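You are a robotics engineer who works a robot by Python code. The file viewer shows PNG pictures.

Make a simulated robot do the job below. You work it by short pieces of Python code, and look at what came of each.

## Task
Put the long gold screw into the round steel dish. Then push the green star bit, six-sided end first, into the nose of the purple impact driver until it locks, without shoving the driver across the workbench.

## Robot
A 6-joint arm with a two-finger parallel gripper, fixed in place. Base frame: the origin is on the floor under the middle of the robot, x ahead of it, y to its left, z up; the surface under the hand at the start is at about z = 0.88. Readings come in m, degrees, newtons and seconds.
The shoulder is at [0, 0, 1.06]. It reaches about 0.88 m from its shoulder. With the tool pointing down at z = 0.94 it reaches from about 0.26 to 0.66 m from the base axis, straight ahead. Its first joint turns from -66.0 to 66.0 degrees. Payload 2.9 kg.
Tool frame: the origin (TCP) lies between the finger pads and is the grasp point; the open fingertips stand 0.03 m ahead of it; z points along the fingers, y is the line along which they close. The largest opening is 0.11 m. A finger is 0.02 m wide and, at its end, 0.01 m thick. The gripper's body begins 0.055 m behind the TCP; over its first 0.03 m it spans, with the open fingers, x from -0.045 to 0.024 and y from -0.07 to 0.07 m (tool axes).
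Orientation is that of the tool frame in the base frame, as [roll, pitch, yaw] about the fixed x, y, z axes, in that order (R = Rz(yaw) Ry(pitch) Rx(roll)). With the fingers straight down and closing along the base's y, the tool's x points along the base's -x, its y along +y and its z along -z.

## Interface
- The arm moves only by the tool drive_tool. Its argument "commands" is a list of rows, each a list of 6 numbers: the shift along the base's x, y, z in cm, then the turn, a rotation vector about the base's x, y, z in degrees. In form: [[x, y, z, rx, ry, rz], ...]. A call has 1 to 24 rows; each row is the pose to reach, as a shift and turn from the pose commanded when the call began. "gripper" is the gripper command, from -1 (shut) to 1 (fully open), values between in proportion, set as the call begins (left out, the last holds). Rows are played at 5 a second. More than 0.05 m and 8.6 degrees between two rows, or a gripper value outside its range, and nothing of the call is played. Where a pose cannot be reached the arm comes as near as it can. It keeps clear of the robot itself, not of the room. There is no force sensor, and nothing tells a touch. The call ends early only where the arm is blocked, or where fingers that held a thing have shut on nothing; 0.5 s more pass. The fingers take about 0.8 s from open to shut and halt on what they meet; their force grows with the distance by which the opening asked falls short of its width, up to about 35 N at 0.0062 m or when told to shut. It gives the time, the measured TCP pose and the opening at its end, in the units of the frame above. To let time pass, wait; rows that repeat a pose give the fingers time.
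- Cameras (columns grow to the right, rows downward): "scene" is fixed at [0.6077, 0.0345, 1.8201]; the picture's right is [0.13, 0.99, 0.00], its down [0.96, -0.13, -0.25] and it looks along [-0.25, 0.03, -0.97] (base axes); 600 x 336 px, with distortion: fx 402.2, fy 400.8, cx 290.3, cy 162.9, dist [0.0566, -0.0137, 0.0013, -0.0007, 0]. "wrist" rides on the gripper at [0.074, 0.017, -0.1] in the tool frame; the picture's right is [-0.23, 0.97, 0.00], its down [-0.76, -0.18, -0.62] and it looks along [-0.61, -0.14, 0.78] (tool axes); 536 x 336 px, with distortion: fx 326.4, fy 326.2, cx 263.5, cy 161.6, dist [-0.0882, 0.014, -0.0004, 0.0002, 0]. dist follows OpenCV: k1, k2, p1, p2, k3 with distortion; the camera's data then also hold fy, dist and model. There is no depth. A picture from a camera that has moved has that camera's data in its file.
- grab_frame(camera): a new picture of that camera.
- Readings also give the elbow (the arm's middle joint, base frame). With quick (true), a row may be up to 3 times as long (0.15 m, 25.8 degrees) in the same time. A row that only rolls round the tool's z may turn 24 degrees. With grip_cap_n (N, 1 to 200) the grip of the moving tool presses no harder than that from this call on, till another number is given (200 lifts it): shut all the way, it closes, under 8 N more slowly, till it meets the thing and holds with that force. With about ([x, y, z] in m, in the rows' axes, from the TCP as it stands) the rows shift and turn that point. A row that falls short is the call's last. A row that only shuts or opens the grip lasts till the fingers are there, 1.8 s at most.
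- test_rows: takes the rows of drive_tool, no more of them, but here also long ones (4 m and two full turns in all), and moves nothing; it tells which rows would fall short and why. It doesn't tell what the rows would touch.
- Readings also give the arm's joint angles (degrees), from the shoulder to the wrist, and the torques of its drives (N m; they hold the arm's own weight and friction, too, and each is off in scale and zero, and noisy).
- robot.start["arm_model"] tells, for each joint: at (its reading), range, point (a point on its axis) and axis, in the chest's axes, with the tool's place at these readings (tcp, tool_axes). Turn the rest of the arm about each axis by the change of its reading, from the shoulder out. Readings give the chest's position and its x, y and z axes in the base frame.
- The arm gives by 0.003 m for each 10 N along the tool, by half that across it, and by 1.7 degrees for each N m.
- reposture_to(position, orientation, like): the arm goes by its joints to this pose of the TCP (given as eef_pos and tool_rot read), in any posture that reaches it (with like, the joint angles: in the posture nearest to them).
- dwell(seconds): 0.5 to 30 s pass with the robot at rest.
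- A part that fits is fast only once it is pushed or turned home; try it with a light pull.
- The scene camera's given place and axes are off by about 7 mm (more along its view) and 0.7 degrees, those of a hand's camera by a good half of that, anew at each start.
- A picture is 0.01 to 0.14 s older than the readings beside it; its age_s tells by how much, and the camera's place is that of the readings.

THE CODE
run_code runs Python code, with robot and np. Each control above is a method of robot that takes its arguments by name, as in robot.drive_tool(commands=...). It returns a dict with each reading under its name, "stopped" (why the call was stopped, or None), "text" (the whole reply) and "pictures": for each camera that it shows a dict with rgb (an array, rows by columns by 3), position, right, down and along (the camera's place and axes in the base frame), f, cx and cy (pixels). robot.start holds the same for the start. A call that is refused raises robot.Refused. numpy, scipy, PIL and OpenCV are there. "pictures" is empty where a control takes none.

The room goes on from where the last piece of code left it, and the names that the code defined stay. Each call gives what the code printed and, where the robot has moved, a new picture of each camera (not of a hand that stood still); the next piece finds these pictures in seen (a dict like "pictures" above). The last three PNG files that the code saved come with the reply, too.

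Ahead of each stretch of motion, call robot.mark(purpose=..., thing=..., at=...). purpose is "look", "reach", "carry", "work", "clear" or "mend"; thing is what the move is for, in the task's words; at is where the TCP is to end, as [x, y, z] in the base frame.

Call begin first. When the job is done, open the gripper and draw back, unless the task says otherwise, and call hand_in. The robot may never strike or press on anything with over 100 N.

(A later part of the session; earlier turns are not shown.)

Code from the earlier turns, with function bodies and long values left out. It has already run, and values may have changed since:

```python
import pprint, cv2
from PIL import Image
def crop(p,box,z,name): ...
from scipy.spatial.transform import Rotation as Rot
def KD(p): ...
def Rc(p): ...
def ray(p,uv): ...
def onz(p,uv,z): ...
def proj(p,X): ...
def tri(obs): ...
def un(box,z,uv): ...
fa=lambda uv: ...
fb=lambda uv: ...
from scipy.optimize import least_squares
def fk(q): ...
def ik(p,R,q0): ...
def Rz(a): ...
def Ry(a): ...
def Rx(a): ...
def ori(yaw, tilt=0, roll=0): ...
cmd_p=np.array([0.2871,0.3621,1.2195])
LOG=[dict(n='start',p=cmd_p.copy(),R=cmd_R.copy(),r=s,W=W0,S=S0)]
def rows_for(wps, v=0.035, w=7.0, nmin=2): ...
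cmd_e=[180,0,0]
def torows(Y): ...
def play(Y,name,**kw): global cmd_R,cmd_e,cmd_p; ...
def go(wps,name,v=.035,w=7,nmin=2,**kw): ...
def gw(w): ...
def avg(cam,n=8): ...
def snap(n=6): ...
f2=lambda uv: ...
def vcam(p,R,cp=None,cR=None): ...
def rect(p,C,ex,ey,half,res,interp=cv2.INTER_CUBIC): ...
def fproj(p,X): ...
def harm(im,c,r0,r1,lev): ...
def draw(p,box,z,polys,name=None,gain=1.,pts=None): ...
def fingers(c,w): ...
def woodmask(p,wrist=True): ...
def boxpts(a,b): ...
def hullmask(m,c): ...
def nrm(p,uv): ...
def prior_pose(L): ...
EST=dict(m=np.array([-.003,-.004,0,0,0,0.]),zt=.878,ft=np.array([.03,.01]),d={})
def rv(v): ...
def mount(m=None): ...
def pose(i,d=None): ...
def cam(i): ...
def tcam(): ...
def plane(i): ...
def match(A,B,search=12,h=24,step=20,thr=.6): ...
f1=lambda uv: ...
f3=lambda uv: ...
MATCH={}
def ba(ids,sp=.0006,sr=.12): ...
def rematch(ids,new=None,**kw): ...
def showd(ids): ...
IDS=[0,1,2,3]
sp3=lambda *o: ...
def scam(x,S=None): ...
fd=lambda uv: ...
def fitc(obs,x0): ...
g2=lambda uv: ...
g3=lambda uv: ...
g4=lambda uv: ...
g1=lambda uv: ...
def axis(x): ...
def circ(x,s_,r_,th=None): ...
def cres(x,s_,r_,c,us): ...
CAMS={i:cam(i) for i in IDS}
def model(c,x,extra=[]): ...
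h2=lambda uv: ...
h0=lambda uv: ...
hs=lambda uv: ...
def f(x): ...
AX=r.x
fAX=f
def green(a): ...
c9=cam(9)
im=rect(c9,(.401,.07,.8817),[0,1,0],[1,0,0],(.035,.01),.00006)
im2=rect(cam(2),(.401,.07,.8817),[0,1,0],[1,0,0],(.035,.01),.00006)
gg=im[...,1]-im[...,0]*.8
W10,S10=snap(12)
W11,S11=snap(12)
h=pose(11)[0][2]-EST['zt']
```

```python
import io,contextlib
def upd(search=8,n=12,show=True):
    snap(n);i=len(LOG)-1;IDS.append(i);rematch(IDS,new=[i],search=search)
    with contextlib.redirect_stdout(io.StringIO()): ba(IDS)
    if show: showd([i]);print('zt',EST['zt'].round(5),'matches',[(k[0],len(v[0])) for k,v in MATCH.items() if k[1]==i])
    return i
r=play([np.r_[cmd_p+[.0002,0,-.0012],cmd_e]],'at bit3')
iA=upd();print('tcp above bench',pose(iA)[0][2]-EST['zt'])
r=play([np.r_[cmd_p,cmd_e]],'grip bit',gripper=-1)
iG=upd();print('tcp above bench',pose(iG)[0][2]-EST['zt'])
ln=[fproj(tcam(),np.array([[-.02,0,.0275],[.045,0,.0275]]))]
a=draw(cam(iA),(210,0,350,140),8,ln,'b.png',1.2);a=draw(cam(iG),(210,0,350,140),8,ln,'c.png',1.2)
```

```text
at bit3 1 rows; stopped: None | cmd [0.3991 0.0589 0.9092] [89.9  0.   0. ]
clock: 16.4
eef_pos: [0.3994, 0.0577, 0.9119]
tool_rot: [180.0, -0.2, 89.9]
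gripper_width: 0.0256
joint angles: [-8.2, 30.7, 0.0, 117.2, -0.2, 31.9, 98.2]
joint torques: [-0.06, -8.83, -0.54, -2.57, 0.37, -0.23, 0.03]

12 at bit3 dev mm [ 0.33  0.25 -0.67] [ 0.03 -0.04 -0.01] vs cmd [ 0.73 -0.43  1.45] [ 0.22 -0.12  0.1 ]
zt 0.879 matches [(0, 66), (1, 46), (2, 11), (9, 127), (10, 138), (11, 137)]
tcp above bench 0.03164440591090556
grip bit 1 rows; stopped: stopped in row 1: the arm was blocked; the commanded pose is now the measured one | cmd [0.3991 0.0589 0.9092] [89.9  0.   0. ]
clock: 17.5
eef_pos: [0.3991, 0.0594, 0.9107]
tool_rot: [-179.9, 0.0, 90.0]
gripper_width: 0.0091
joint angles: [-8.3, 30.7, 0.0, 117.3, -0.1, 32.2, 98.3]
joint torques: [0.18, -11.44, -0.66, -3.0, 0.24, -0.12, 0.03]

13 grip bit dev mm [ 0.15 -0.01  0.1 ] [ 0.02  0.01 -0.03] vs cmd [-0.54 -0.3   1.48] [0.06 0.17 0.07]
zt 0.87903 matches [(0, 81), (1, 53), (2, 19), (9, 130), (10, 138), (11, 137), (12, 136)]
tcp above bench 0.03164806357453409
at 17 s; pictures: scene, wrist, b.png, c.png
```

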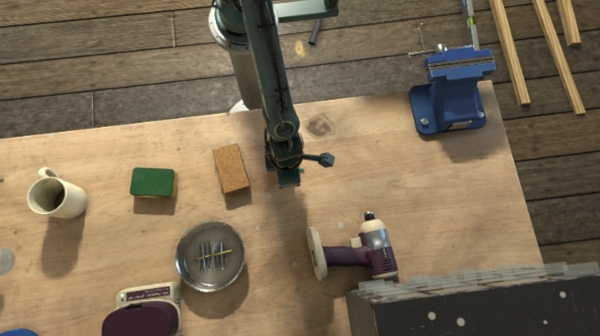

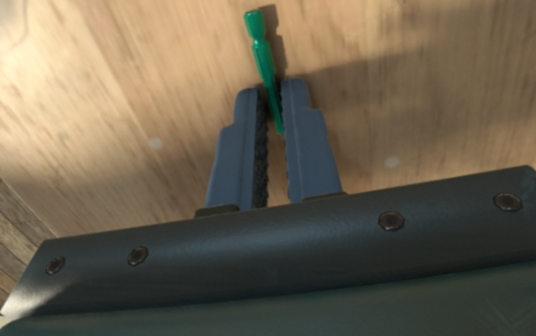

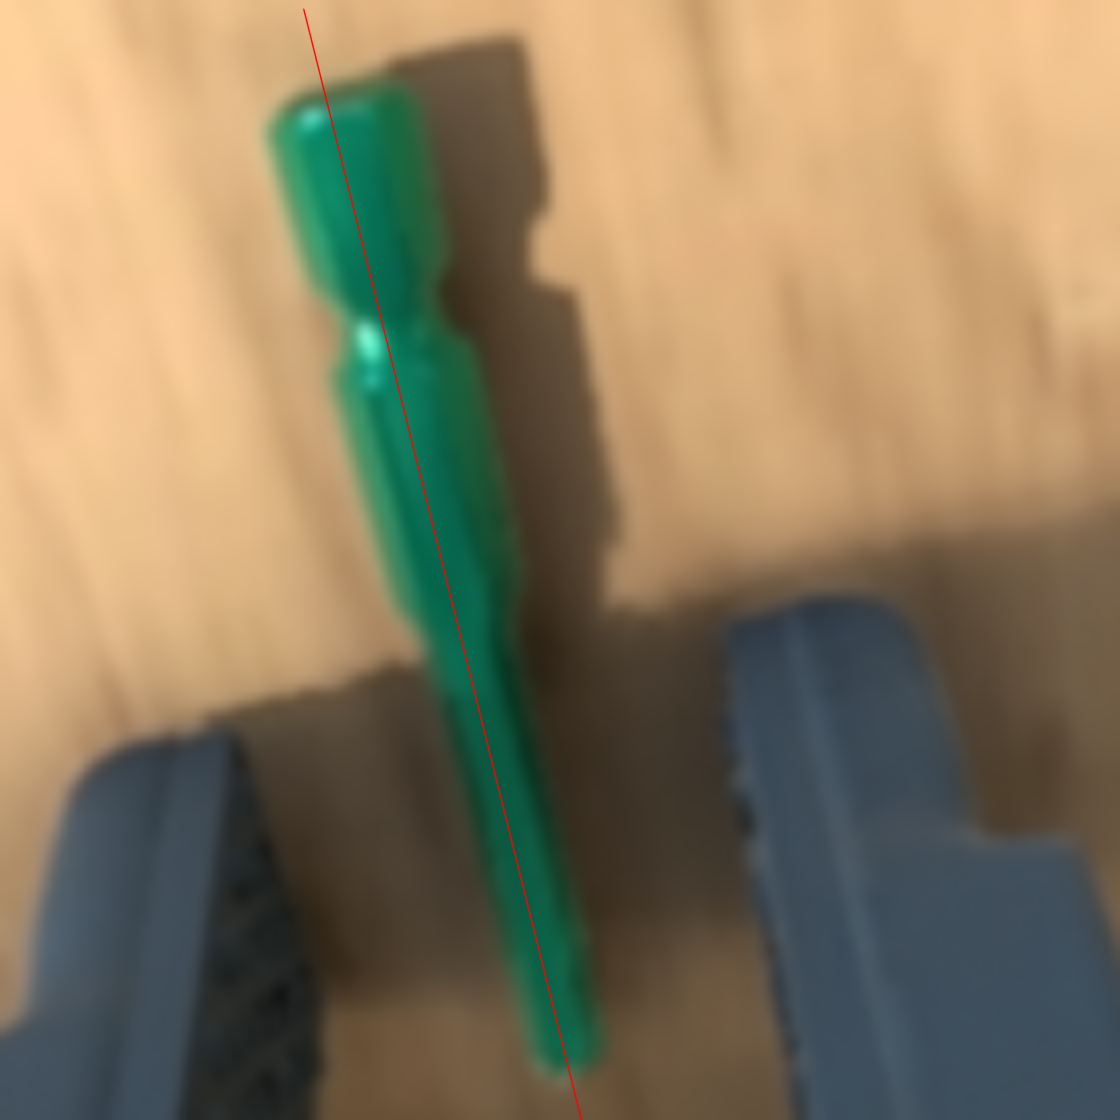

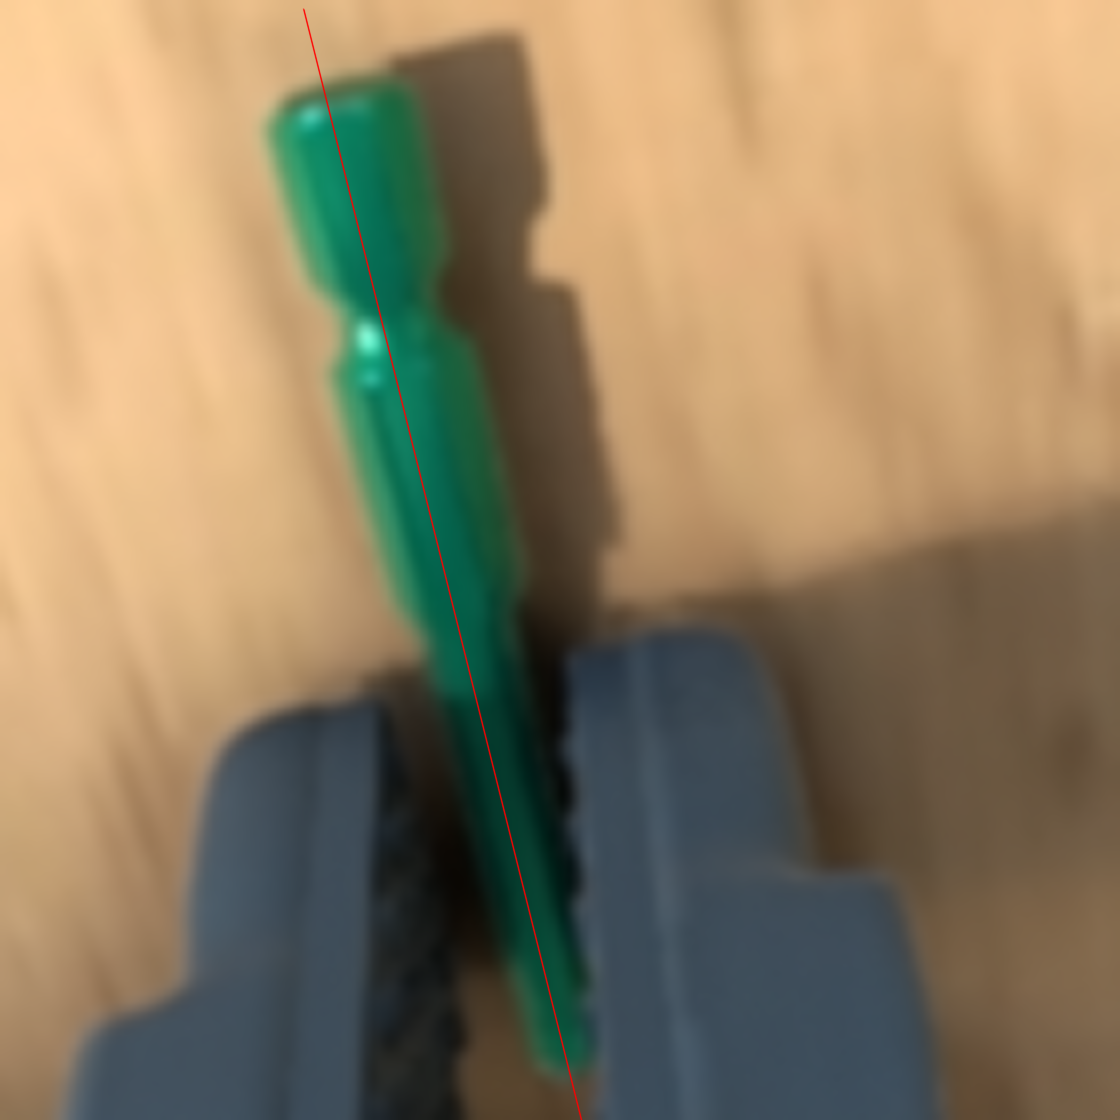

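```python
cmd_p=np.array([.3988,.0588,.9107]);cmd_e=[90.,0,0];cmd_R=ori(*cmd_e)
r=play([np.r_[cmd_p+[0,0,.0003],cmd_e]],'grip bit',gripper=-1)
iG=upd();print('tcp above bench',pose(iG)[0][2]-EST['zt'])
a=draw(cam(iG),(210,0,350,140),8,ln,'c.png',1.2)
```

```text
grip bit 1 rows; stopped: None | cmd [0.3988 0.0588 0.911 ] [90.  0.  0.]
clock: 18.0
eef_pos: [0.3992, 0.0594, 0.9106]
tool_rot: [-179.9, 0.0, 90.0]
gripper_width: 0.0027
joint angles: [-8.3, 30.7, 0.0, 117.3, -0.1, 32.2, 98.3]
joint torques: [0.13, -11.35, -0.68, -3.02, 0.33, -0.07, 0.02]

14 grip bit dev mm [0.11 0.   0.07] [ 0.02  0.01 -0.02] vs cmd [-0.24 -0.18 -0.39] [ 0.06  0.17 -0.02]
zt 0.87906 matches [(0, 93), (1, 59), (2, 25), (9, 132), (10, 138), (11, 136), (12, 136), (13, 155)]
tcp above bench 0.031548507805129966
at 18 s; pictures: scene, wrist, c.png
```

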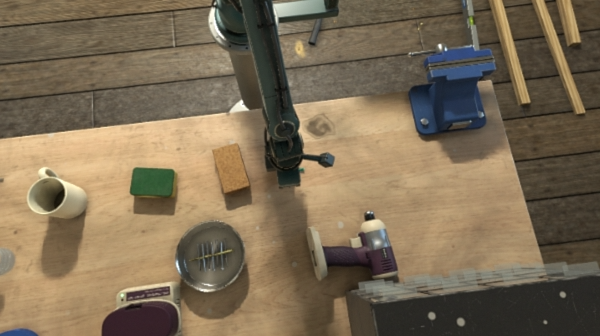

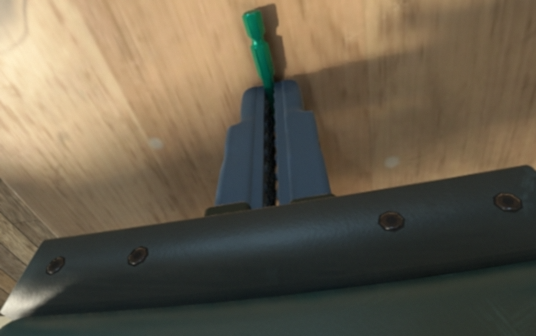

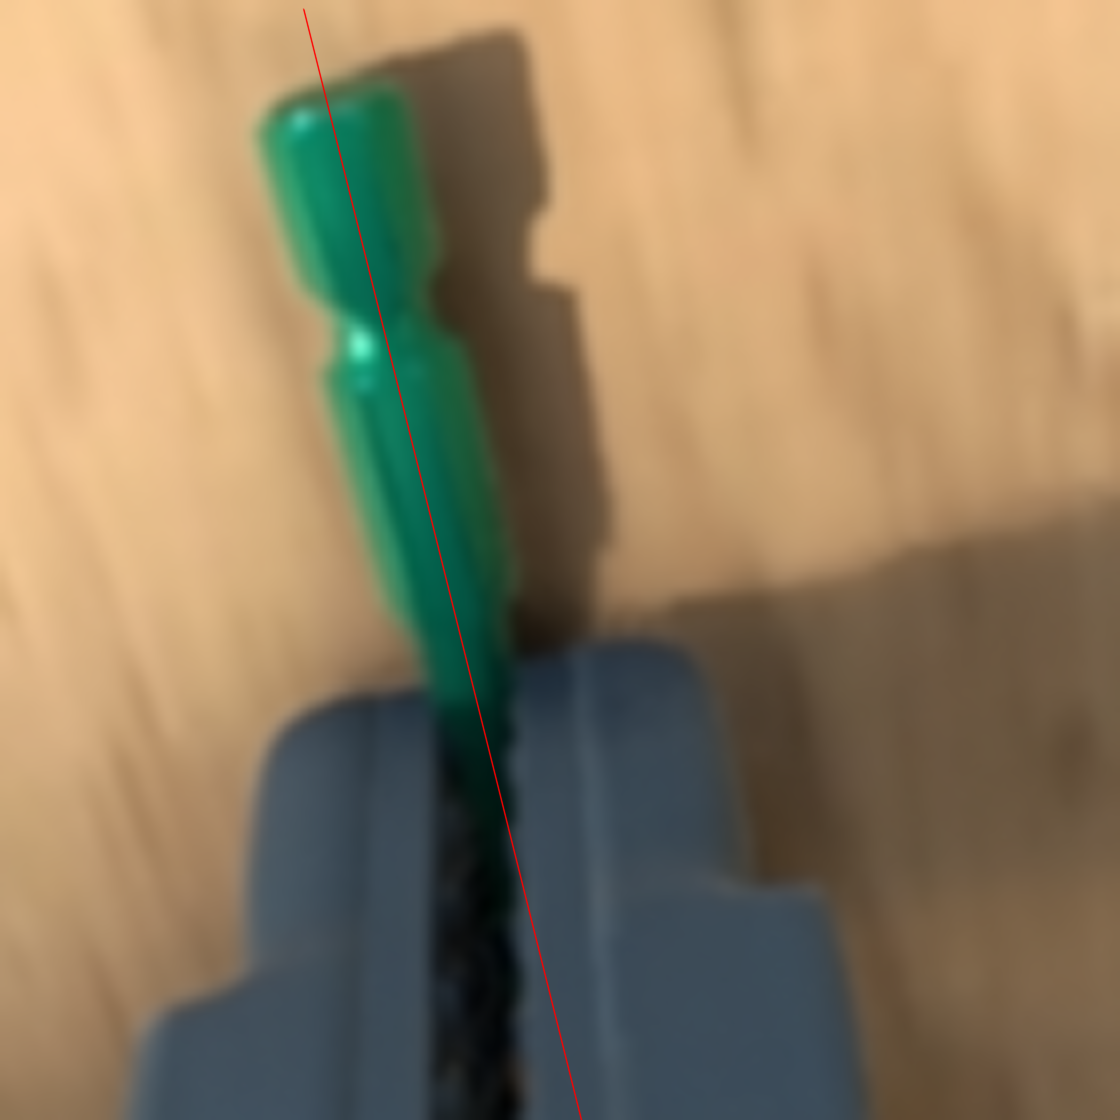

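```python
def edges(i,z=None):
    c=cam(i);zt=EST['zt'];z=zt+.003175 if z is None else z;out=[]
    for y0,y1 in[(.0915,.0970),(.0755,.0845)]:
        im=rect(c,(.400,(y0+y1)/2,z),[1,0,0],[0,1,0],(.012,(y1-y0)/2),.00005).mean(0);xs=.388+np.arange(len(im))*.00005
        g=im[:,1]-.82*im[:,0];lv=.4*g.max();w=np.where(g>lv)[0]
        im=rect(c,(.400,(y0+y1)/2+.0005,zt),[1,0,0],[0,1,0],(.012,(y1-y0)/2-.0005),.00005).mean(0)[:,0];d=np.gradient(im);d[xs<.405]=0;k=d.argmax();sl=slice(k-15,k+16)
        out.append([xs[w[0]],xs[w[-1]],(xs[w]*g[w]).sum()/g[w].sum(),(xs[sl]*d[sl]).sum()/d[sl].sum()])
    return np.array(out)*1e3
for i in(9,10,12,13,14):print(i,edges(i).round(2).tolist())
def refit():
    global CAMS,AX
    CAMS={i:cam(i) for i in range(5)}
    AX=least_squares(fAX,AX,x_scale=[1e-3]*3+[1,1]+[1e-3]*9).x
    t=tri([(cam(1),g1((283,212))),(cam(2),g2((447,457))),(cam(3),g3((177,460))),(cam(4),g4((164,451)))])
    print('AX',AX[:6],'hole',t[0],'above bench',AX[2]-EST['zt'],t[0][2]-EST['zt']);return t[0]
N=refit()
print(onz(cam(14),un((210,0),8,(331,98)),EST['zt']+.0035))
Y=rows_for([((.400,.066,.945),(102,)),((.41,.14,.958),(230,)),((.435,.215,.938),(355,)),((.450,.2214,.9338),(364.8,)),((.468,.223,.9338),(364.8,))],v=.02,w=20)
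print(Y)
print(robot.test_rows(commands=torows(Y))['text'])
```

```text
9 [[396.6, 403.4, 399.83, 409.13], [396.6, 403.4, 399.84, 409.02]]
10 [[396.6, 403.45, 399.84, 409.27], [396.55, 403.4, 399.82, 409.12]]
12 [[396.65, 403.45, 399.86, 409.2], [396.6, 403.4, 399.82, 409.17]]
13 [[395.3, 402.1, 398.5, 407.8], [395.2, 402.05, 398.46, 407.83]]
14 [[394.8, 401.65, 398.03, 407.84], [394.75, 401.65, 398.02, 407.65]]
AX [0.5211 0.227  0.9061 4.7309 1.352  0.0038] hole [0.5208 0.2275 0.9065] above bench 0.027074616219361802 0.027432132659950592
[0.3987 0.0993 0.8826]
[[  0.399    0.0599   0.9205  91.8579   0.       0.    ]
 [  0.3996   0.0634   0.9393  97.5578   0.       0.    ]
 [  0.401    0.0734   0.949  114.6573   0.       0.    ]
 [  0.4023   0.0844   0.9524 133.7945   0.       0.    ]
 [  0.4036   0.0954   0.9546 152.9323   0.       0.    ]
 [  0.4049   0.1064   0.9561 172.0698   0.       0.    ]
 [  0.4064   0.1174   0.9571 191.2074   0.       0.    ]
 [  0.408    0.1285   0.9578 210.3451   0.       0.    ]
 [  0.4099   0.1397   0.958  229.4828   0.       0.    ]
 [  0.412    0.151    0.9573 248.6194   0.       0.    ]
 [  0.4141   0.1623   0.9556 267.757    0.       0.    ]
 [  0.4166   0.1736   0.953  286.8946   0.       0.    ]
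 [  0.4197   0.185    0.9496 306.0322   0.       0.    ]
 [  0.4238   0.1965   0.9457 325.1694   0.       0.    ]
 [  0.4299   0.2083   0.941  344.3074   0.       0.    ]
 [  0.4418   0.219    0.9353 361.6732   0.       0.    ]
 [  0.4604   0.2227   0.9338 364.8      0.       0.    ]
 [  0.468    0.223    0.9338 364.8      0.       0.    ]]
would fall short: row 12, 13, 14, 15, 16, 17, 18 (row 12: joint 6 at its end (1 is at the shoulder); short by 0.005 m and 103.0 degrees; another posture of the arm reaches the last pose)
at 18 s; pictures: scene, wrist
```

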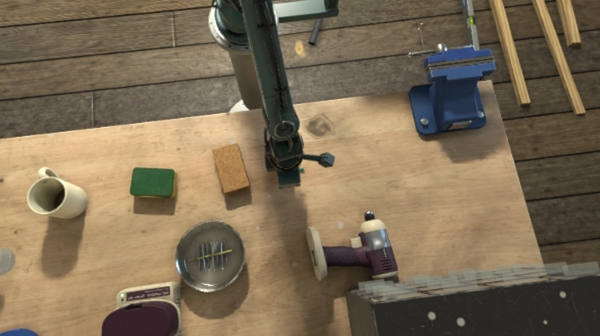

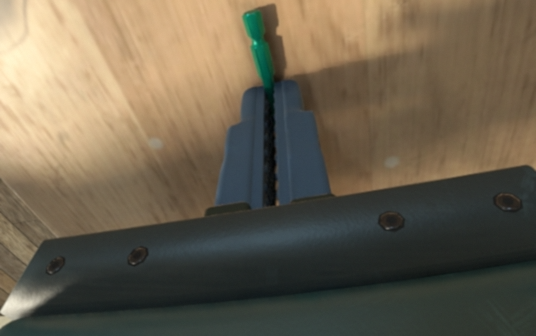

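```python
def torows(Y):
    out=[];prev=np.zeros(3)
    for y in Y:
        v=np.degrees(Rot.from_matrix(ori(*y[3:])@cmd_R.T).as_rotvec());n=np.linalg.norm(v)
        if n>1e-6:
            v2=v-360*v/n
            if np.linalg.norm(v2-prev)<np.linalg.norm(v-prev): v=v2
        prev=v;out.append([float(x) for x in np.r_[(y[:3]-cmd_p)*100,v]])
    return out
def bit_in_tool():
    p,R=pose(14);T=onz(cam(14),un((210,0),8,(331,98)),EST['zt']+.003175+.00047);e=edges(14)
    T[0]=(e[0,0]+e[0,1])/2e3+.00005
    return R.T@(T-p),R.T@(Rz(89.9)@Ry(-.8)@[1,0,0])
BT,BD=bit_in_tool();print(BT,BD)
def hole():
    N=refit();return (N+AX[:3])/2,axis(AX)
H,HA=hole()
R=ori(364.7);Pp=H-.012*HA[:,0]-R@BT;print(Pp)
Y=rows_for([((.400,.066,.945),(102,)),((.41,.14,.958),(230,)),((.433,.214,.938),(353,)),(Pp-.02*HA[:,0],(364.7,)),(Pp,(364.7,))],v=.016,w=20)
t=robot.test_rows(commands=torows(Y))['text'];print(t)
if 'would fall short' not in t:
    robot.mark(purpose='carry',thing='green star bit',at=[float(v) for v in Pp])
    r=play(Y,'before nose')
    i1=upd()
    crop(cam(i1),(0,0,536,336),2,'a.png')
    draw(cam(i1),(210,0,350,140),8,ln,'c.png',1.2)
```

```text
[ 0.0407 -0.0002  0.0279] [ 0.9999  0.0013 -0.0129]
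AX [0.5211 0.227  0.9061 4.7309 1.352  0.0038] hole [0.5208 0.2275 0.9065] above bench 0.0270746168181899 0.027432132659950592
[0.4684 0.2227 0.934 ]
every row is in reach
Traceback (most recent call last):
  File "code27", line 24, in <module>
    r=play(Y,'before nose')
  File "code4", line 18, in play
    r=robot.drive_tool(commands=torows(Y),**kw)
Refused: row 3 steps farther than a row can; nothing moved
at 18 s; pictures: scene, wrist
```

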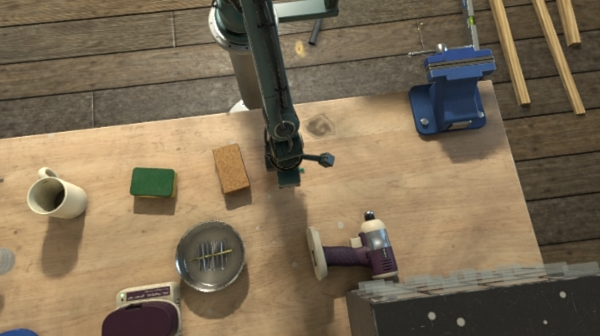

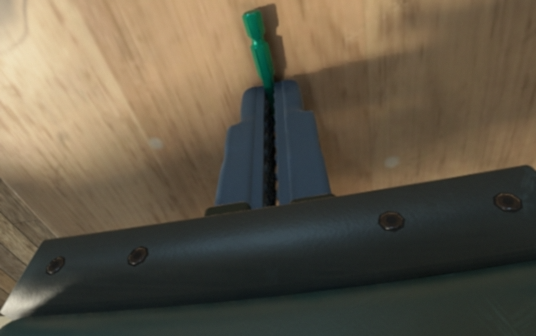

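```python
robot.mark(purpose='carry',thing='green star bit',at=[float(v) for v in Pp])
r=play(Y,'before nose',quick=True)
i1=upd()
crop(cam(i1),(0,0,536,336),2,'a.png')
a=draw(cam(i1),(210,0,350,140),8,ln,'c.png',1.2)
def state(i):
    global BT,BD,H,HA
    BT,BD=bit_in_tool();H,HA=hole();p,R=pose(i)
    e=HA.T@(p+R@BT-H);d=HA.T@(R@BD)
    print('tip in socket axes mm (in,left,up)',(e*1e3).round(2),'dir deg (left,up)',np.degrees(d[1:]).round(2));return e,d
e,d=state(i1)
```

```text
before nose 19 rows; stopped: None | cmd [0.4684 0.2227 0.934 ] [364.7   0.    0. ]
clock: 22.2
eef_pos: [0.4679, 0.2236, 0.9312]
tool_rot: [-179.8, -0.2, 4.6]
gripper_width: 0.0027
joint angles: [-25.4, 41.0, 0.0, 90.2, 0.0, 48.7, -159.3]
joint torques: [0.4, -15.29, -0.56, -3.79, 0.42, -0.17, 0.03]

15 before nose dev mm [ 0.6  -1.53  0.88] [-0.05 -0.01  0.02] vs cmd [-0.05 -1.3  -0.72] [ 0.1  -0.1  -0.02]
zt 0.87935 matches [(0, 185), (1, 185), (2, 62), (3, 7)]
AX [0.5208 0.2275 0.9065 4.7595 1.2947 0.0038] hole [0.5205 0.2279 0.9068] above bench 0.027104870626559086 0.027430123761159053
tip in socket axes mm (in,left,up) [-11.69  -1.72  -0.62] dir deg (left,up) [-0.16 -0.45]
at 22 s; pictures: scene, wrist, a.png, c.png
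```

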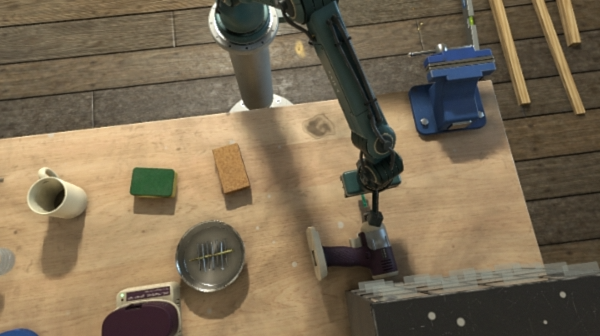

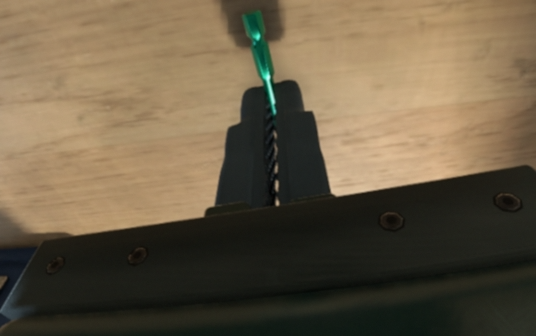

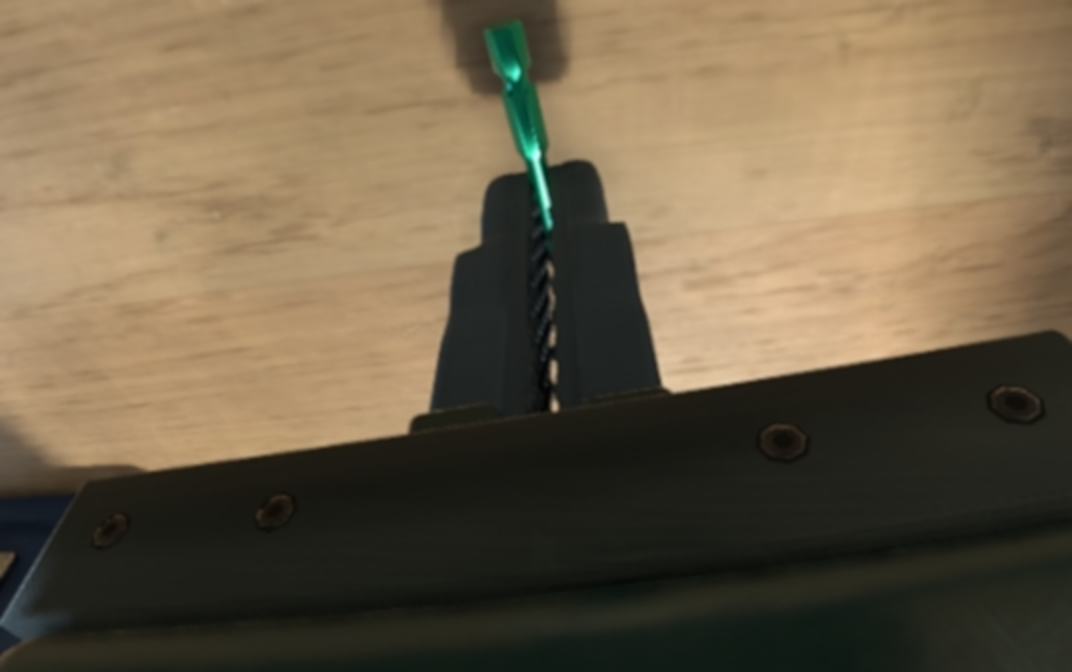

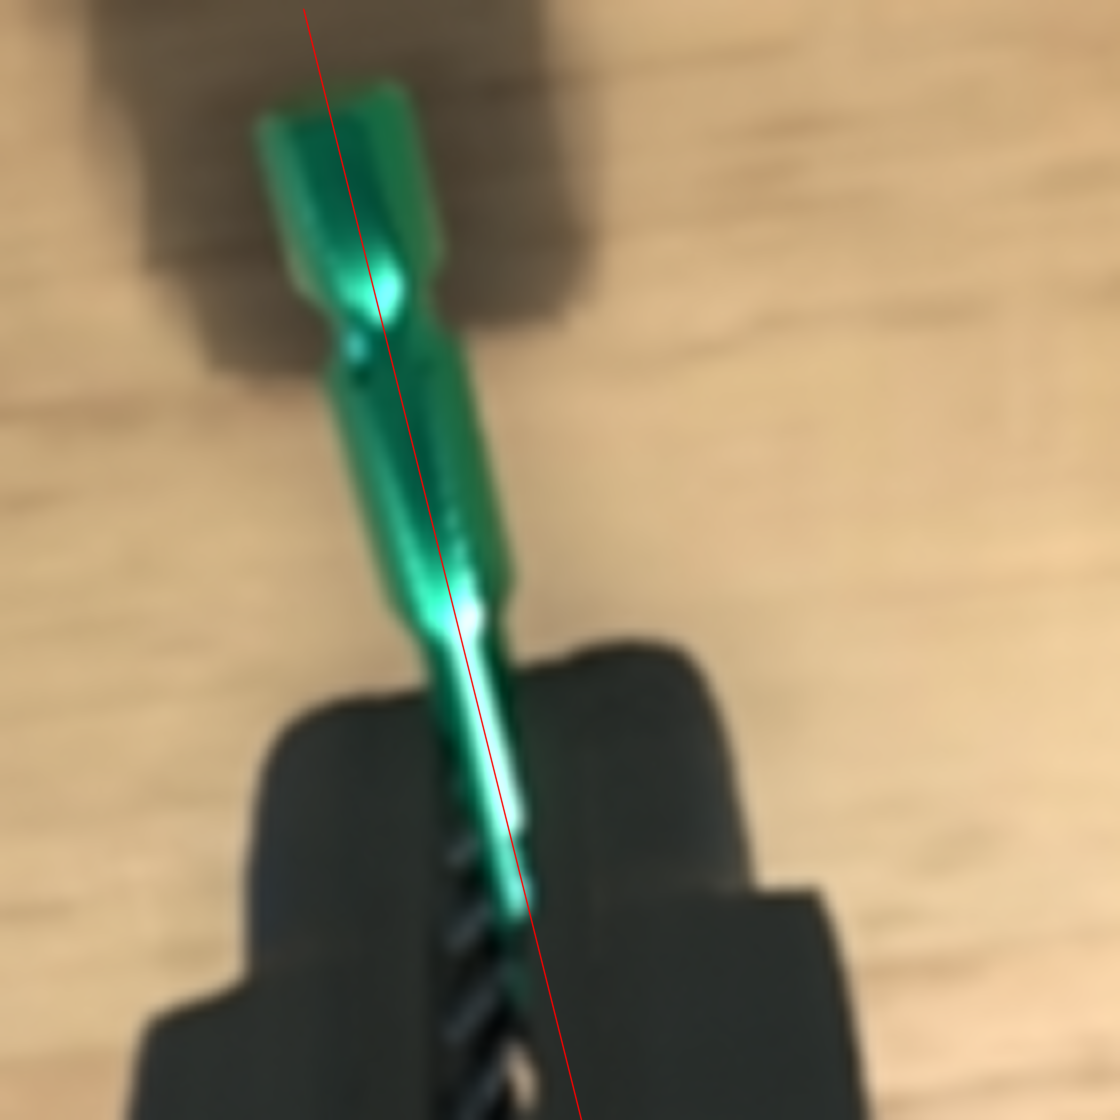

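```python
import time
IDS=[0,1,2,3,4,5,9,10,14,15];MATCH={}
WM=2.5
def rematch(ids,new=None,search=8):
    P={i:plane(i) for i in ids}
    for i in ids:
        for j in ids:
            if i<j and (new is None or i in new or j in new):
                h,st=(28,28) if i==0 else (20,20) if i==1 else (15,15)
                m=match(P[i],P[j],search=search,h=h,step=st,thr=.7);MATCH.pop((i,j),None)
                if m: MATCH[i,j]=(m[0],m[1],m[2]*WM)
t0=time.time()
rematch(IDS,search=4);ba(IDS,sp=.001);showd(IDS);e,d=state(15);print(time.time()-t0)
print([(i,(pose(i)[0][2]-EST['zt']).round(5)) for i in(4,5,10,14)])
import copy
E0=copy.deepcopy(EST);M0=dict(MATCH)
for drop in(0,1,2):
    MATCH={k:v for k,v in M0.items() if not(k[0]==drop and k[1]>5)}
    with contextlib.redirect_stdout(io.StringIO()): ba(IDS,sp=.001)
    print('without',drop);state(15);EST=copy.deepcopy(E0)
MATCH=M0
```

```text
mount mm [-2.7224 -3.9908 -0.8773] deg [ 0.6232 -0.7202  0.0302] zt 0.8803 ft [0.0294 0.0094] sd [0.18 0.19 0.97 0.69 0.7  1.68 1.08 0.95 0.1 ]
match [((0, 1), 305, 0.28), ((0, 2), 42, 0.38), ((0, 3), 95, 0.48), ((0, 4), 56, 0.43), ((0, 5), 64, 0.44), ((0, 9), 34, 0.4), ((0, 10), 27, 0.49), ((0, 14), 33, 0.51), ((0, 15), 89, 0.31), ((1, 2), 125, 0.36), ((1, 3), 182, 0.37), ((1, 4), 131, 0.33), ((1, 5), 156, 0.31), ((1, 9), 67, 0.47), ((1, 10), 54, 0.61), ((1, 14), 69, 0.54), ((1, 15), 208, 0.27), ((2, 3), 40, 0.54), ((2, 4), 19, 0.28), ((2, 5), 55, 0.32), ((2, 9), 38, 0.59), ((2, 10), 35, 0.41), ((2, 14), 58, 0.55), ((2, 15), 158, 0.51), ((3, 4), 253, 0.22), ((3, 5), 254, 0.23), ((3, 9), 8, 0.35), ((3, 10), 9, 0.51), ((3, 14), 10, 0.52), ((3, 15), 34, 0.32), ((4, 5), 262, 0.21), ((4, 15), 17, 0.58), ((5, 15), 45, 0.59), ((9, 10), 289, 0.31), ((9, 14), 291, 0.27), ((10, 14), 305, 0.26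)] fingers 1.21
0 start dev mm [ 0.61 -2.33 -2.48] [0.04 0.06 0.01] vs cmd [ 0.98 -2.51 -2.52] [0.01 0.12 0.01]
1 P1 dev mm [-0.13 -1.3  -0.77] [ 0.01  0.11 -0.03] vs cmd [ 1.09 -1.67 -0.32] [ 0.21  0.33 -0.09]
2 P2 dev mm [-1.15 -0.07  0.08] [ 0.01  0.01 -0.01] vs cmd [-0.15 -1.72  0.41] [0.1  0.15 0.1 ]
3 P3 dev mm [-0.65  0.4   0.2 ] [-0.08  0.    0.08] vs cmd [-0.61 -0.22  1.05] [-0.08  0.16 -0.04]
4 P4 dev mm [-0.53  0.06  0.91] [-0.05  0.04 -0.03] vs cmd [-0.01  0.65  2.46] [-0.04  0.11  0.  ]
5 grip screw dev mm [-0.59  0.33  0.88] [-0.04  0.04  0.07] vs cmd [0.13 0.52 1.87] [-0.01  0.07  0.12]
9 over bit dev mm [0.8  1.48 0.6 ] [-0.04 -0.02 -0.06] vs cmd [ 2.14  0.94 -0.84] [ 0.16 -0.27 -0.01]
10 at bit dev mm [ 1.01  1.69 -0.12] [-0.02 -0.04 -0.07] vs cmd [ 1.6   0.83 -0.57] [ 0.23 -0.16  0.09]
14 grip bit dev mm [0.58 1.26 0.38] [ 0.02 -0.01 -0.04] vs cmd [ 0.24  1.08 -0.09] [ 0.06  0.16 -0.04]
15 before nose dev mm [-0.17 -1.34  1.05] [-0.02  0.03  0.02] vs cmd [-0.83 -1.11 -0.55] [ 0.14 -0.07 -0.02]
AX [0.5198 0.2279 0.9073 4.8225 1.1263 0.0037] hole [0.5195 0.2283 0.9076] above bench 0.026998238979348388 0.02732592131933731
tip in socket axes mm (in,left,up) [-11.43  -1.82  -0.77] dir deg (left,up) [-0.21 -0.31]
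17.565534830093384
[(4, np.float64(0.03064)), (5, np.float64(0.03065)), (10, np.float64(0.03091)), (14, np.float64(0.03059))]
without 0
AX [0.5198 0.2279 0.9072 4.8245 1.1277 0.0037] hole [0.5195 0.2283 0.9076] above bench 0.027009495736749267 0.027336690614474413
tip in socket axes mm (in,left,up) [-11.45  -1.82  -0.79] dir deg (left,up) [-0.21 -0.33]
without 1
AX [0.52   0.2278 0.9071 4.8096 1.1639 0.0037] hole [0.5197 0.2282 0.9074] above bench 0.02703842112957555 0.027370281618576908
tip in socket axes mm (in,left,up) [-11.48  -1.77  -0.78] dir deg (left,up) [-0.17 -0.34]
without 2
AX [0.5199 0.2278 0.907  4.8171 1.1171 0.0037] hole [0.5196 0.2282 0.9074] above bench 0.026987571852620462 0.02733672212381233
tip in socket axes mm (in,left,up) [-11.45  -1.78  -0.72] dir deg (left,up) [-0.23 -0.29]
at 22 s; pictures: none, as the robot has not moved
```

```python
MAP=[1,2,3,4,5,15];PL={i:plane(i) for i in MAP}
e,d=state(15)
def state(i):
    p,R=pose(i);e=HA.T@(p+R@BT-H);d=HA.T@(R@BD)
    print('tip in socket axes mm (in,left,up)',(e*1e3).round(2),'dir deg (left,up)',np.degrees(d[1:]).round(2));return e,d
def loc(n=10):
    snap(n);i=len(LOG)-1;pose(i);EST['d'][i]=EST['d'][max(EST['d'])].copy();cp,cR=mount();zt=EST['zt']
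    def bk(n,j,d=None):
        p,R=pose(j,d);p=p+R@cp;D=n@(R@cR).T;return (p+D*((zt-p[2])/D[:,2])[:,None])[:,:2]
    for se in(9,3):
        P=plane(i);ms=[]
        for j in MAP:
            h=20 if j==1 else 15;m=match(PL[j],P,search=se,h=h,step=h,thr=.7)
            if m: ms.append((bk(m[0],j),m[1],m[2]*WM))
        A,B,Wt=[np.concatenate([m[k] for m in ms]) for k in range(3)]
        def f(x):
            e=np.einsum('nij,nj->ni',Wt,A-bk(B,i,x));q=(e**2).sum(1,keepdims=True)+1e-12
            return np.r_[(e*np.sqrt(2*np.log1p(q/2)/q)).ravel(),x[:3]/.002,x[3:]/np.radians(.15)]
        r=least_squares(f,EST['d'][i],x_scale=1e-3);EST['d'][i]=r.x
    print(len(A),'matches',np.median(abs(r.fun)).round(2));showd([i]);return (i,)+state(i)
def view(i,name='a.png',box=(195,0,325,110),z=9,gain=1.3):
    c=cam(i);x=AX.copy();x[:3]=H
    a=draw(c,box,z,[fproj(c,circ(x,0,.0037)),fproj(c,circ(x,0,.0065)),fproj(c,circ(x,AX[6],AX[7]))],name,gain)
robot.mark(purpose='carry',thing='green star bit',at=[float(v) for v in cmd_p+HA@([-.003,0,0]-e)])
r=go([(cmd_p+HA@([-.003,0,0]-e),(364.8,0.2))],'approach',v=.005)
i,e,d=loc();view(i)
a=draw(cam(i),(215,0,295,45),14,[],'b.png',1.6)
```

```text
AX [0.5198 0.2279 0.9073 4.8225 1.1263 0.0037] hole [0.5195 0.2283 0.9076] above bench 0.026998238848644163 0.02732592131933731
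tip in socket axes mm (in,left,up) [-11.43  -1.82  -0.77] dir deg (left,up) [-0.21 -0.31]
approach 3 rows; stopped: None | cmd [0.4767 0.2252 0.9349] [364.8   0.2   0. ]
clock: 23.2
eef_pos: [0.4762, 0.2248, 0.9329]
tool_rot: [-179.8, -0.2, 4.5]
gripper_width: 0.0027
joint angles: [-25.2, 42.0, 0.0, 88.0, 0.0, 49.9, -159.4]
joint torques: [0.1, -15.42, -0.55, -3.94, 0.35, -0.19, 0.01]

949 matches 0.3
16 approach dev mm [-0.29 -0.64  1.36] [ 0.04 -0.01  0.  ] vs cmd [-0.81 -1.69 -0.12] [ 0.13  0.08 -0.22]
tip in socket axes mm (in,left,up) [-3.   -0.65  0.47] dir deg (left,up) [-0.3  -0.26]
at 23 s; pictures: scene, wrist, a.png, b.png
```

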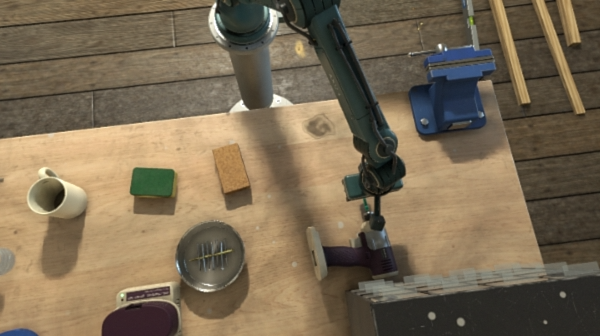

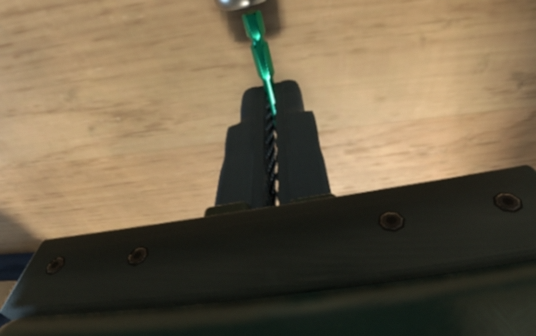

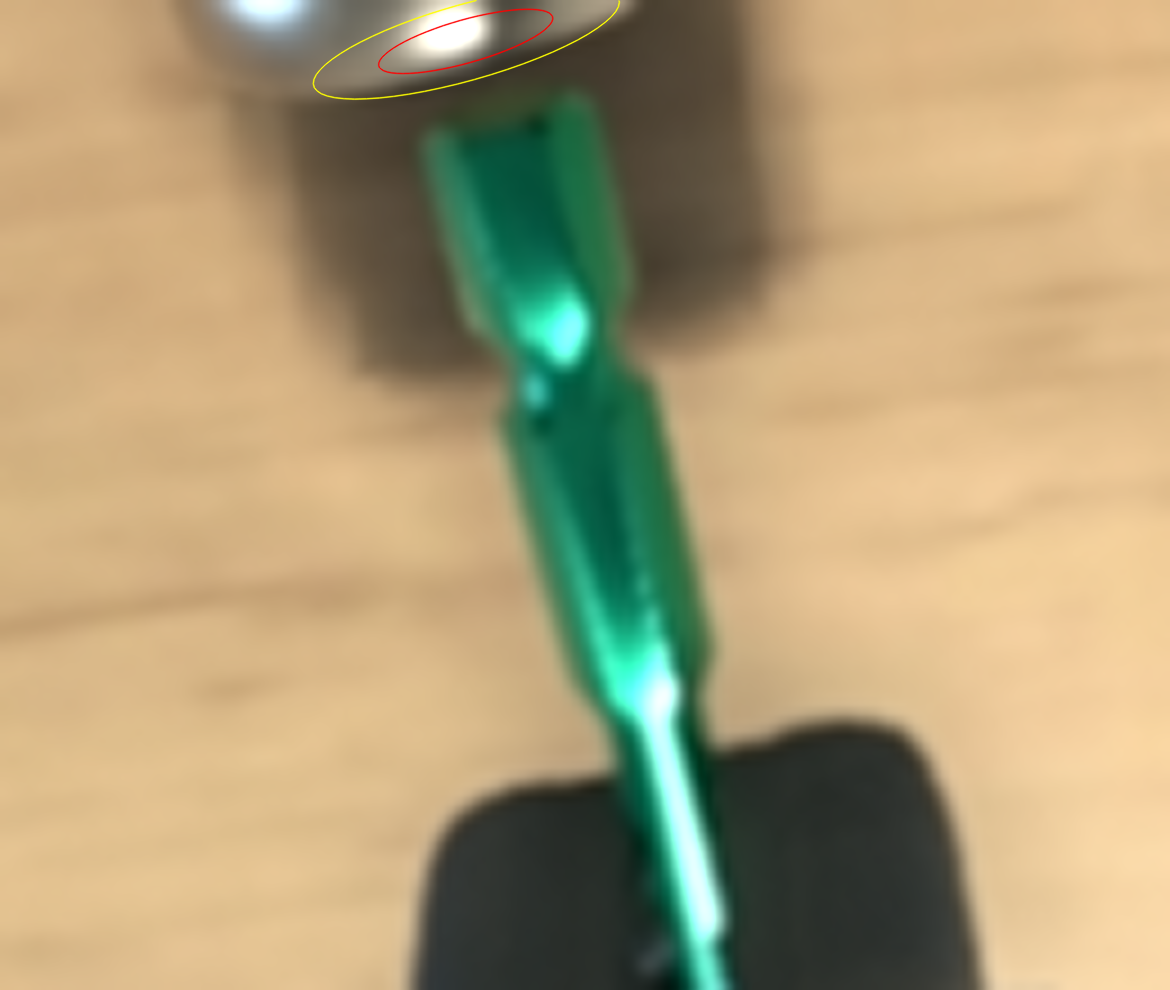

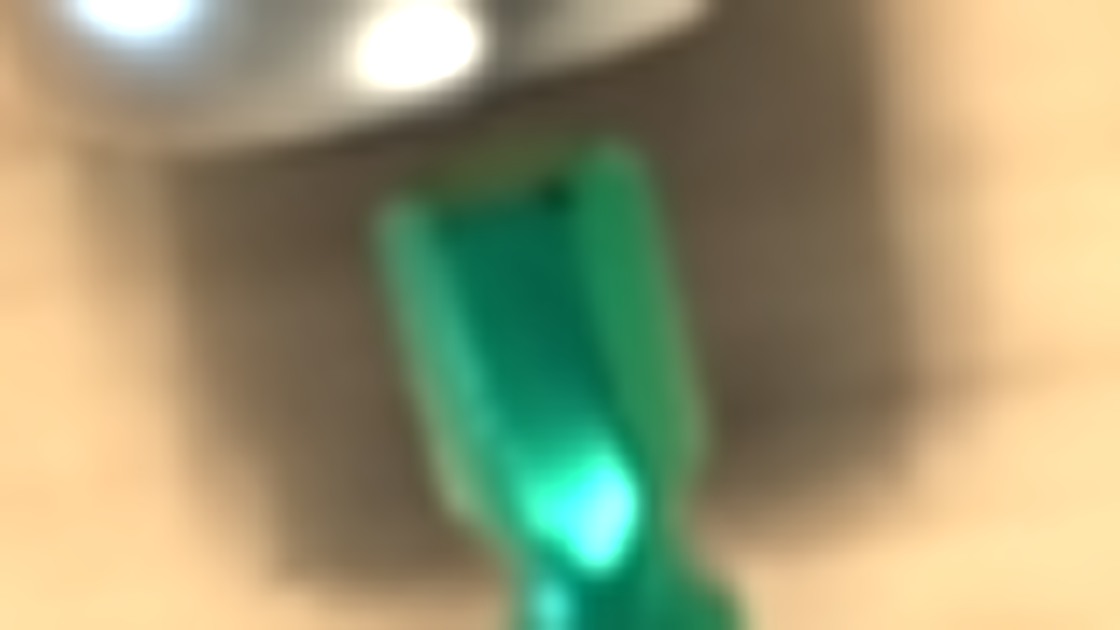

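```python
SREF=LOG[-1]['S']
def dshift(S,ref=None):
    ref=SREF if ref is None else ref;out=[]
    for (x0,y0,x1,y1) in[(366,256,402,281),(303,222,335,283)]:
        a=ref['rgbf'][y0:y1,x0:x1].mean(2).astype(np.float32);b=S['rgbf'][y0-8:y1+8,x0-8:x1+8].mean(2).astype(np.float32)
        M=np.array([[1,0,8],[0,1,8]],np.float32)
        try: cc,M=cv2.findTransformECC(a,b,M,cv2.MOTION_TRANSLATION,(3,100,1e-6),None,1);out.append(((M[::-1,2]-8)*2.2).round(2).tolist()+[round(cc,3)])
        except Exception as ex: out.append(None)
    print('driver shift mm (ahead,left): rear, foot',np.round(out,2).tolist())
robot.mark(purpose='work',thing='green star bit',at=[float(v) for v in cmd_p+HA@([.024,0,0]-e)])
r=go([(cmd_p+HA@([-.0007,0,0]-e),(364.8,0.2))],'mouth',v=.005)
i,e,d=loc();view(i,box=(200,0,300,60),z=11);dshift(LOG[-1]['S'])
```

```text
mouth 2 rows; stopped: None | cmd [0.4789 0.2261 0.9345] [364.8   0.2   0. ]
clock: 23.9
eef_pos: [0.478, 0.2248, 0.9347]
tool_rot: [-179.8, -0.2, 4.5]
gripper_width: 0.0027
joint angles: [-25.2, 42.3, 0.0, 87.2, 0.0, 50.4, -159.4]
joint torques: [0.4, -14.83, -0.63, -4.29, 0.32, -0.12, 0.01]

924 matches 0.3
17 mouth dev mm [ 0.18 -0.36  0.02] [ 0.02 -0.    0.04] vs cmd [-0.41 -1.43  0.57] [ 0.12  0.08 -0.2 ]
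tip in socket axes mm (in,left,up) [-0.26  0.23  0.68] dir deg (left,up) [-0.29 -0.26]
driver shift mm (ahead,left): rear, foot [[0.02, -0.01, 1.0], [-0.04, 0.02, 1.0]]
at 24 s; pictures: scene, wrist, a.png
```

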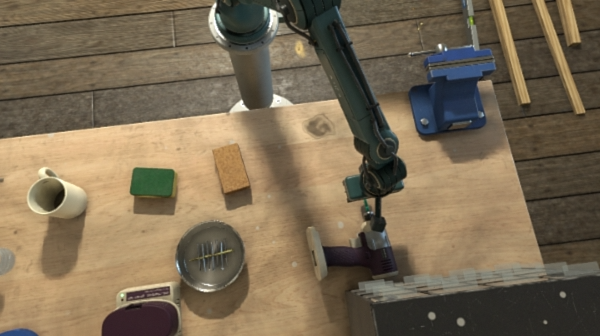

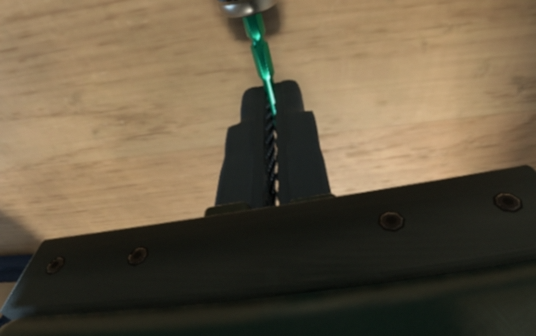

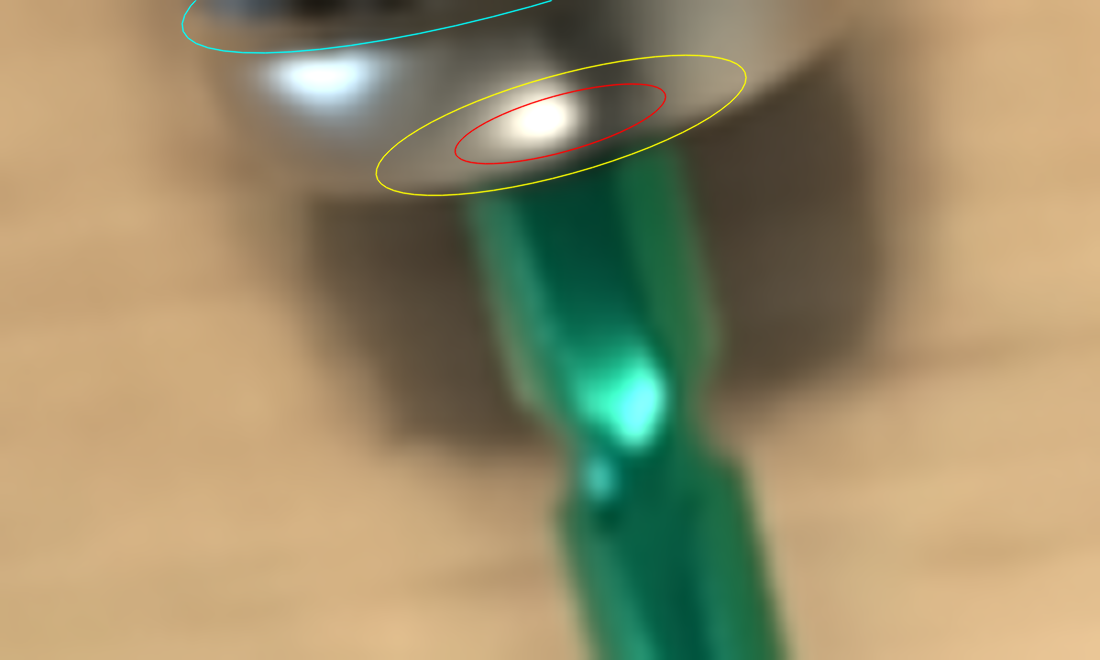

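```python
r=play([np.r_[cmd_p+HA@[.0001,-.0002,-.00075],cmd_e]],'mouth2')
i,e,d=loc();view(i,box=(200,0,300,60),z=11);dshift(LOG[-1]['S'])
```

```text
mouth2 1 rows; stopped: None | cmd [0.4791 0.2259 0.9337] [364.8   0.2   0. ]
clock: 24.4
eef_pos: [0.4799, 0.2246, 0.9326]
tool_rot: [-179.8, -0.2, 4.5]
gripper_width: 0.0027
joint angles: [-25.2, 42.4, 0.0, 87.2, 0.0, 50.2, -159.4]
joint torques: [0.09, -14.84, -0.68, -3.99, 0.34, -0.17, 0.02]

905 matches 0.32
18 mouth2 dev mm [-0.55 -0.67  0.68] [ 0.02 -0.    0.03] vs cmd [-0.45 -1.32  0.21] [ 0.13  0.06 -0.21]
tip in socket axes mm (in,left,up) [-0.19  0.14 -0.42] dir deg (left,up) [-0.29 -0.24]
driver shift mm (ahead,left): rear, foot [[0.01, -0.0, 1.0], [-0.05, 0.0, 1.0]]
at 24 s; pictures: scene, wrist, a.png
```

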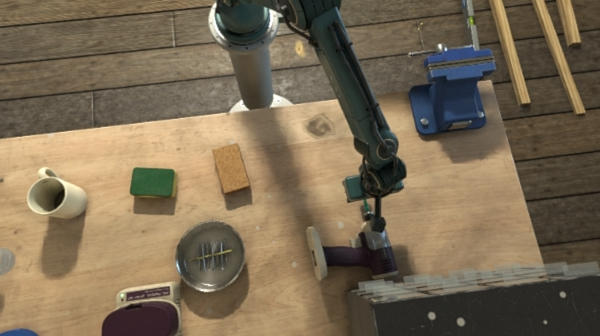

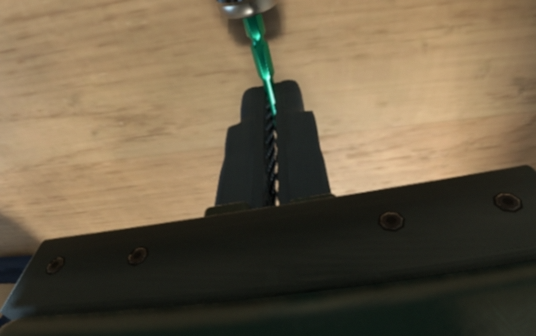

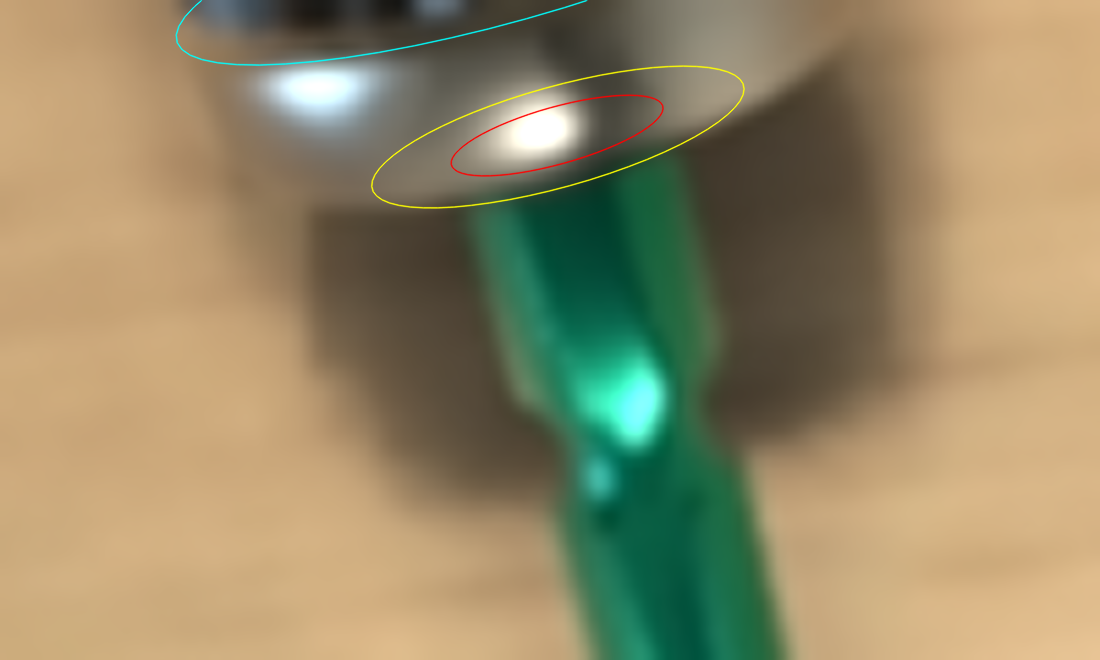

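```python
r=go([(cmd_p+HA@[.003,0,.0002],cmd_e)],'in3',v=.0015)
i,e,d=loc();view(i,box=(200,0,300,60),z=11);dshift(LOG[-1]['S'])
```

```text
in3 4 rows; stopped: None | cmd [0.482  0.2261 0.934 ] [364.8   0.2   0. ]
clock: 25.2
eef_pos: [0.4811, 0.2256, 0.9337]
tool_rot: [-179.9, -0.1, 4.6]
gripper_width: 0.0027
joint angles: [-25.1, 42.8, 0.0, 86.5, -0.1, 50.7, -159.4]
joint torques: [0.92, -15.28, -0.71, -4.58, 0.49, -0.65, 0.03]

888 matches 0.33
19 in3 dev mm [-0.6  -0.33  0.12] [0.08 0.02 0.02] vs cmd [-1.59 -0.79 -0.09] [ 0.11  0.23 -0.17]
tip in socket axes mm (in,left,up) [ 1.63  0.79 -0.61] dir deg (left,up) [-0.26 -0.41]
driver shift mm (ahead,left): rear, foot [[0.79, 0.36, 0.97], [0.34, -0.05, 1.0]]
at 25 s; pictures: scene, wrist, a.png
```

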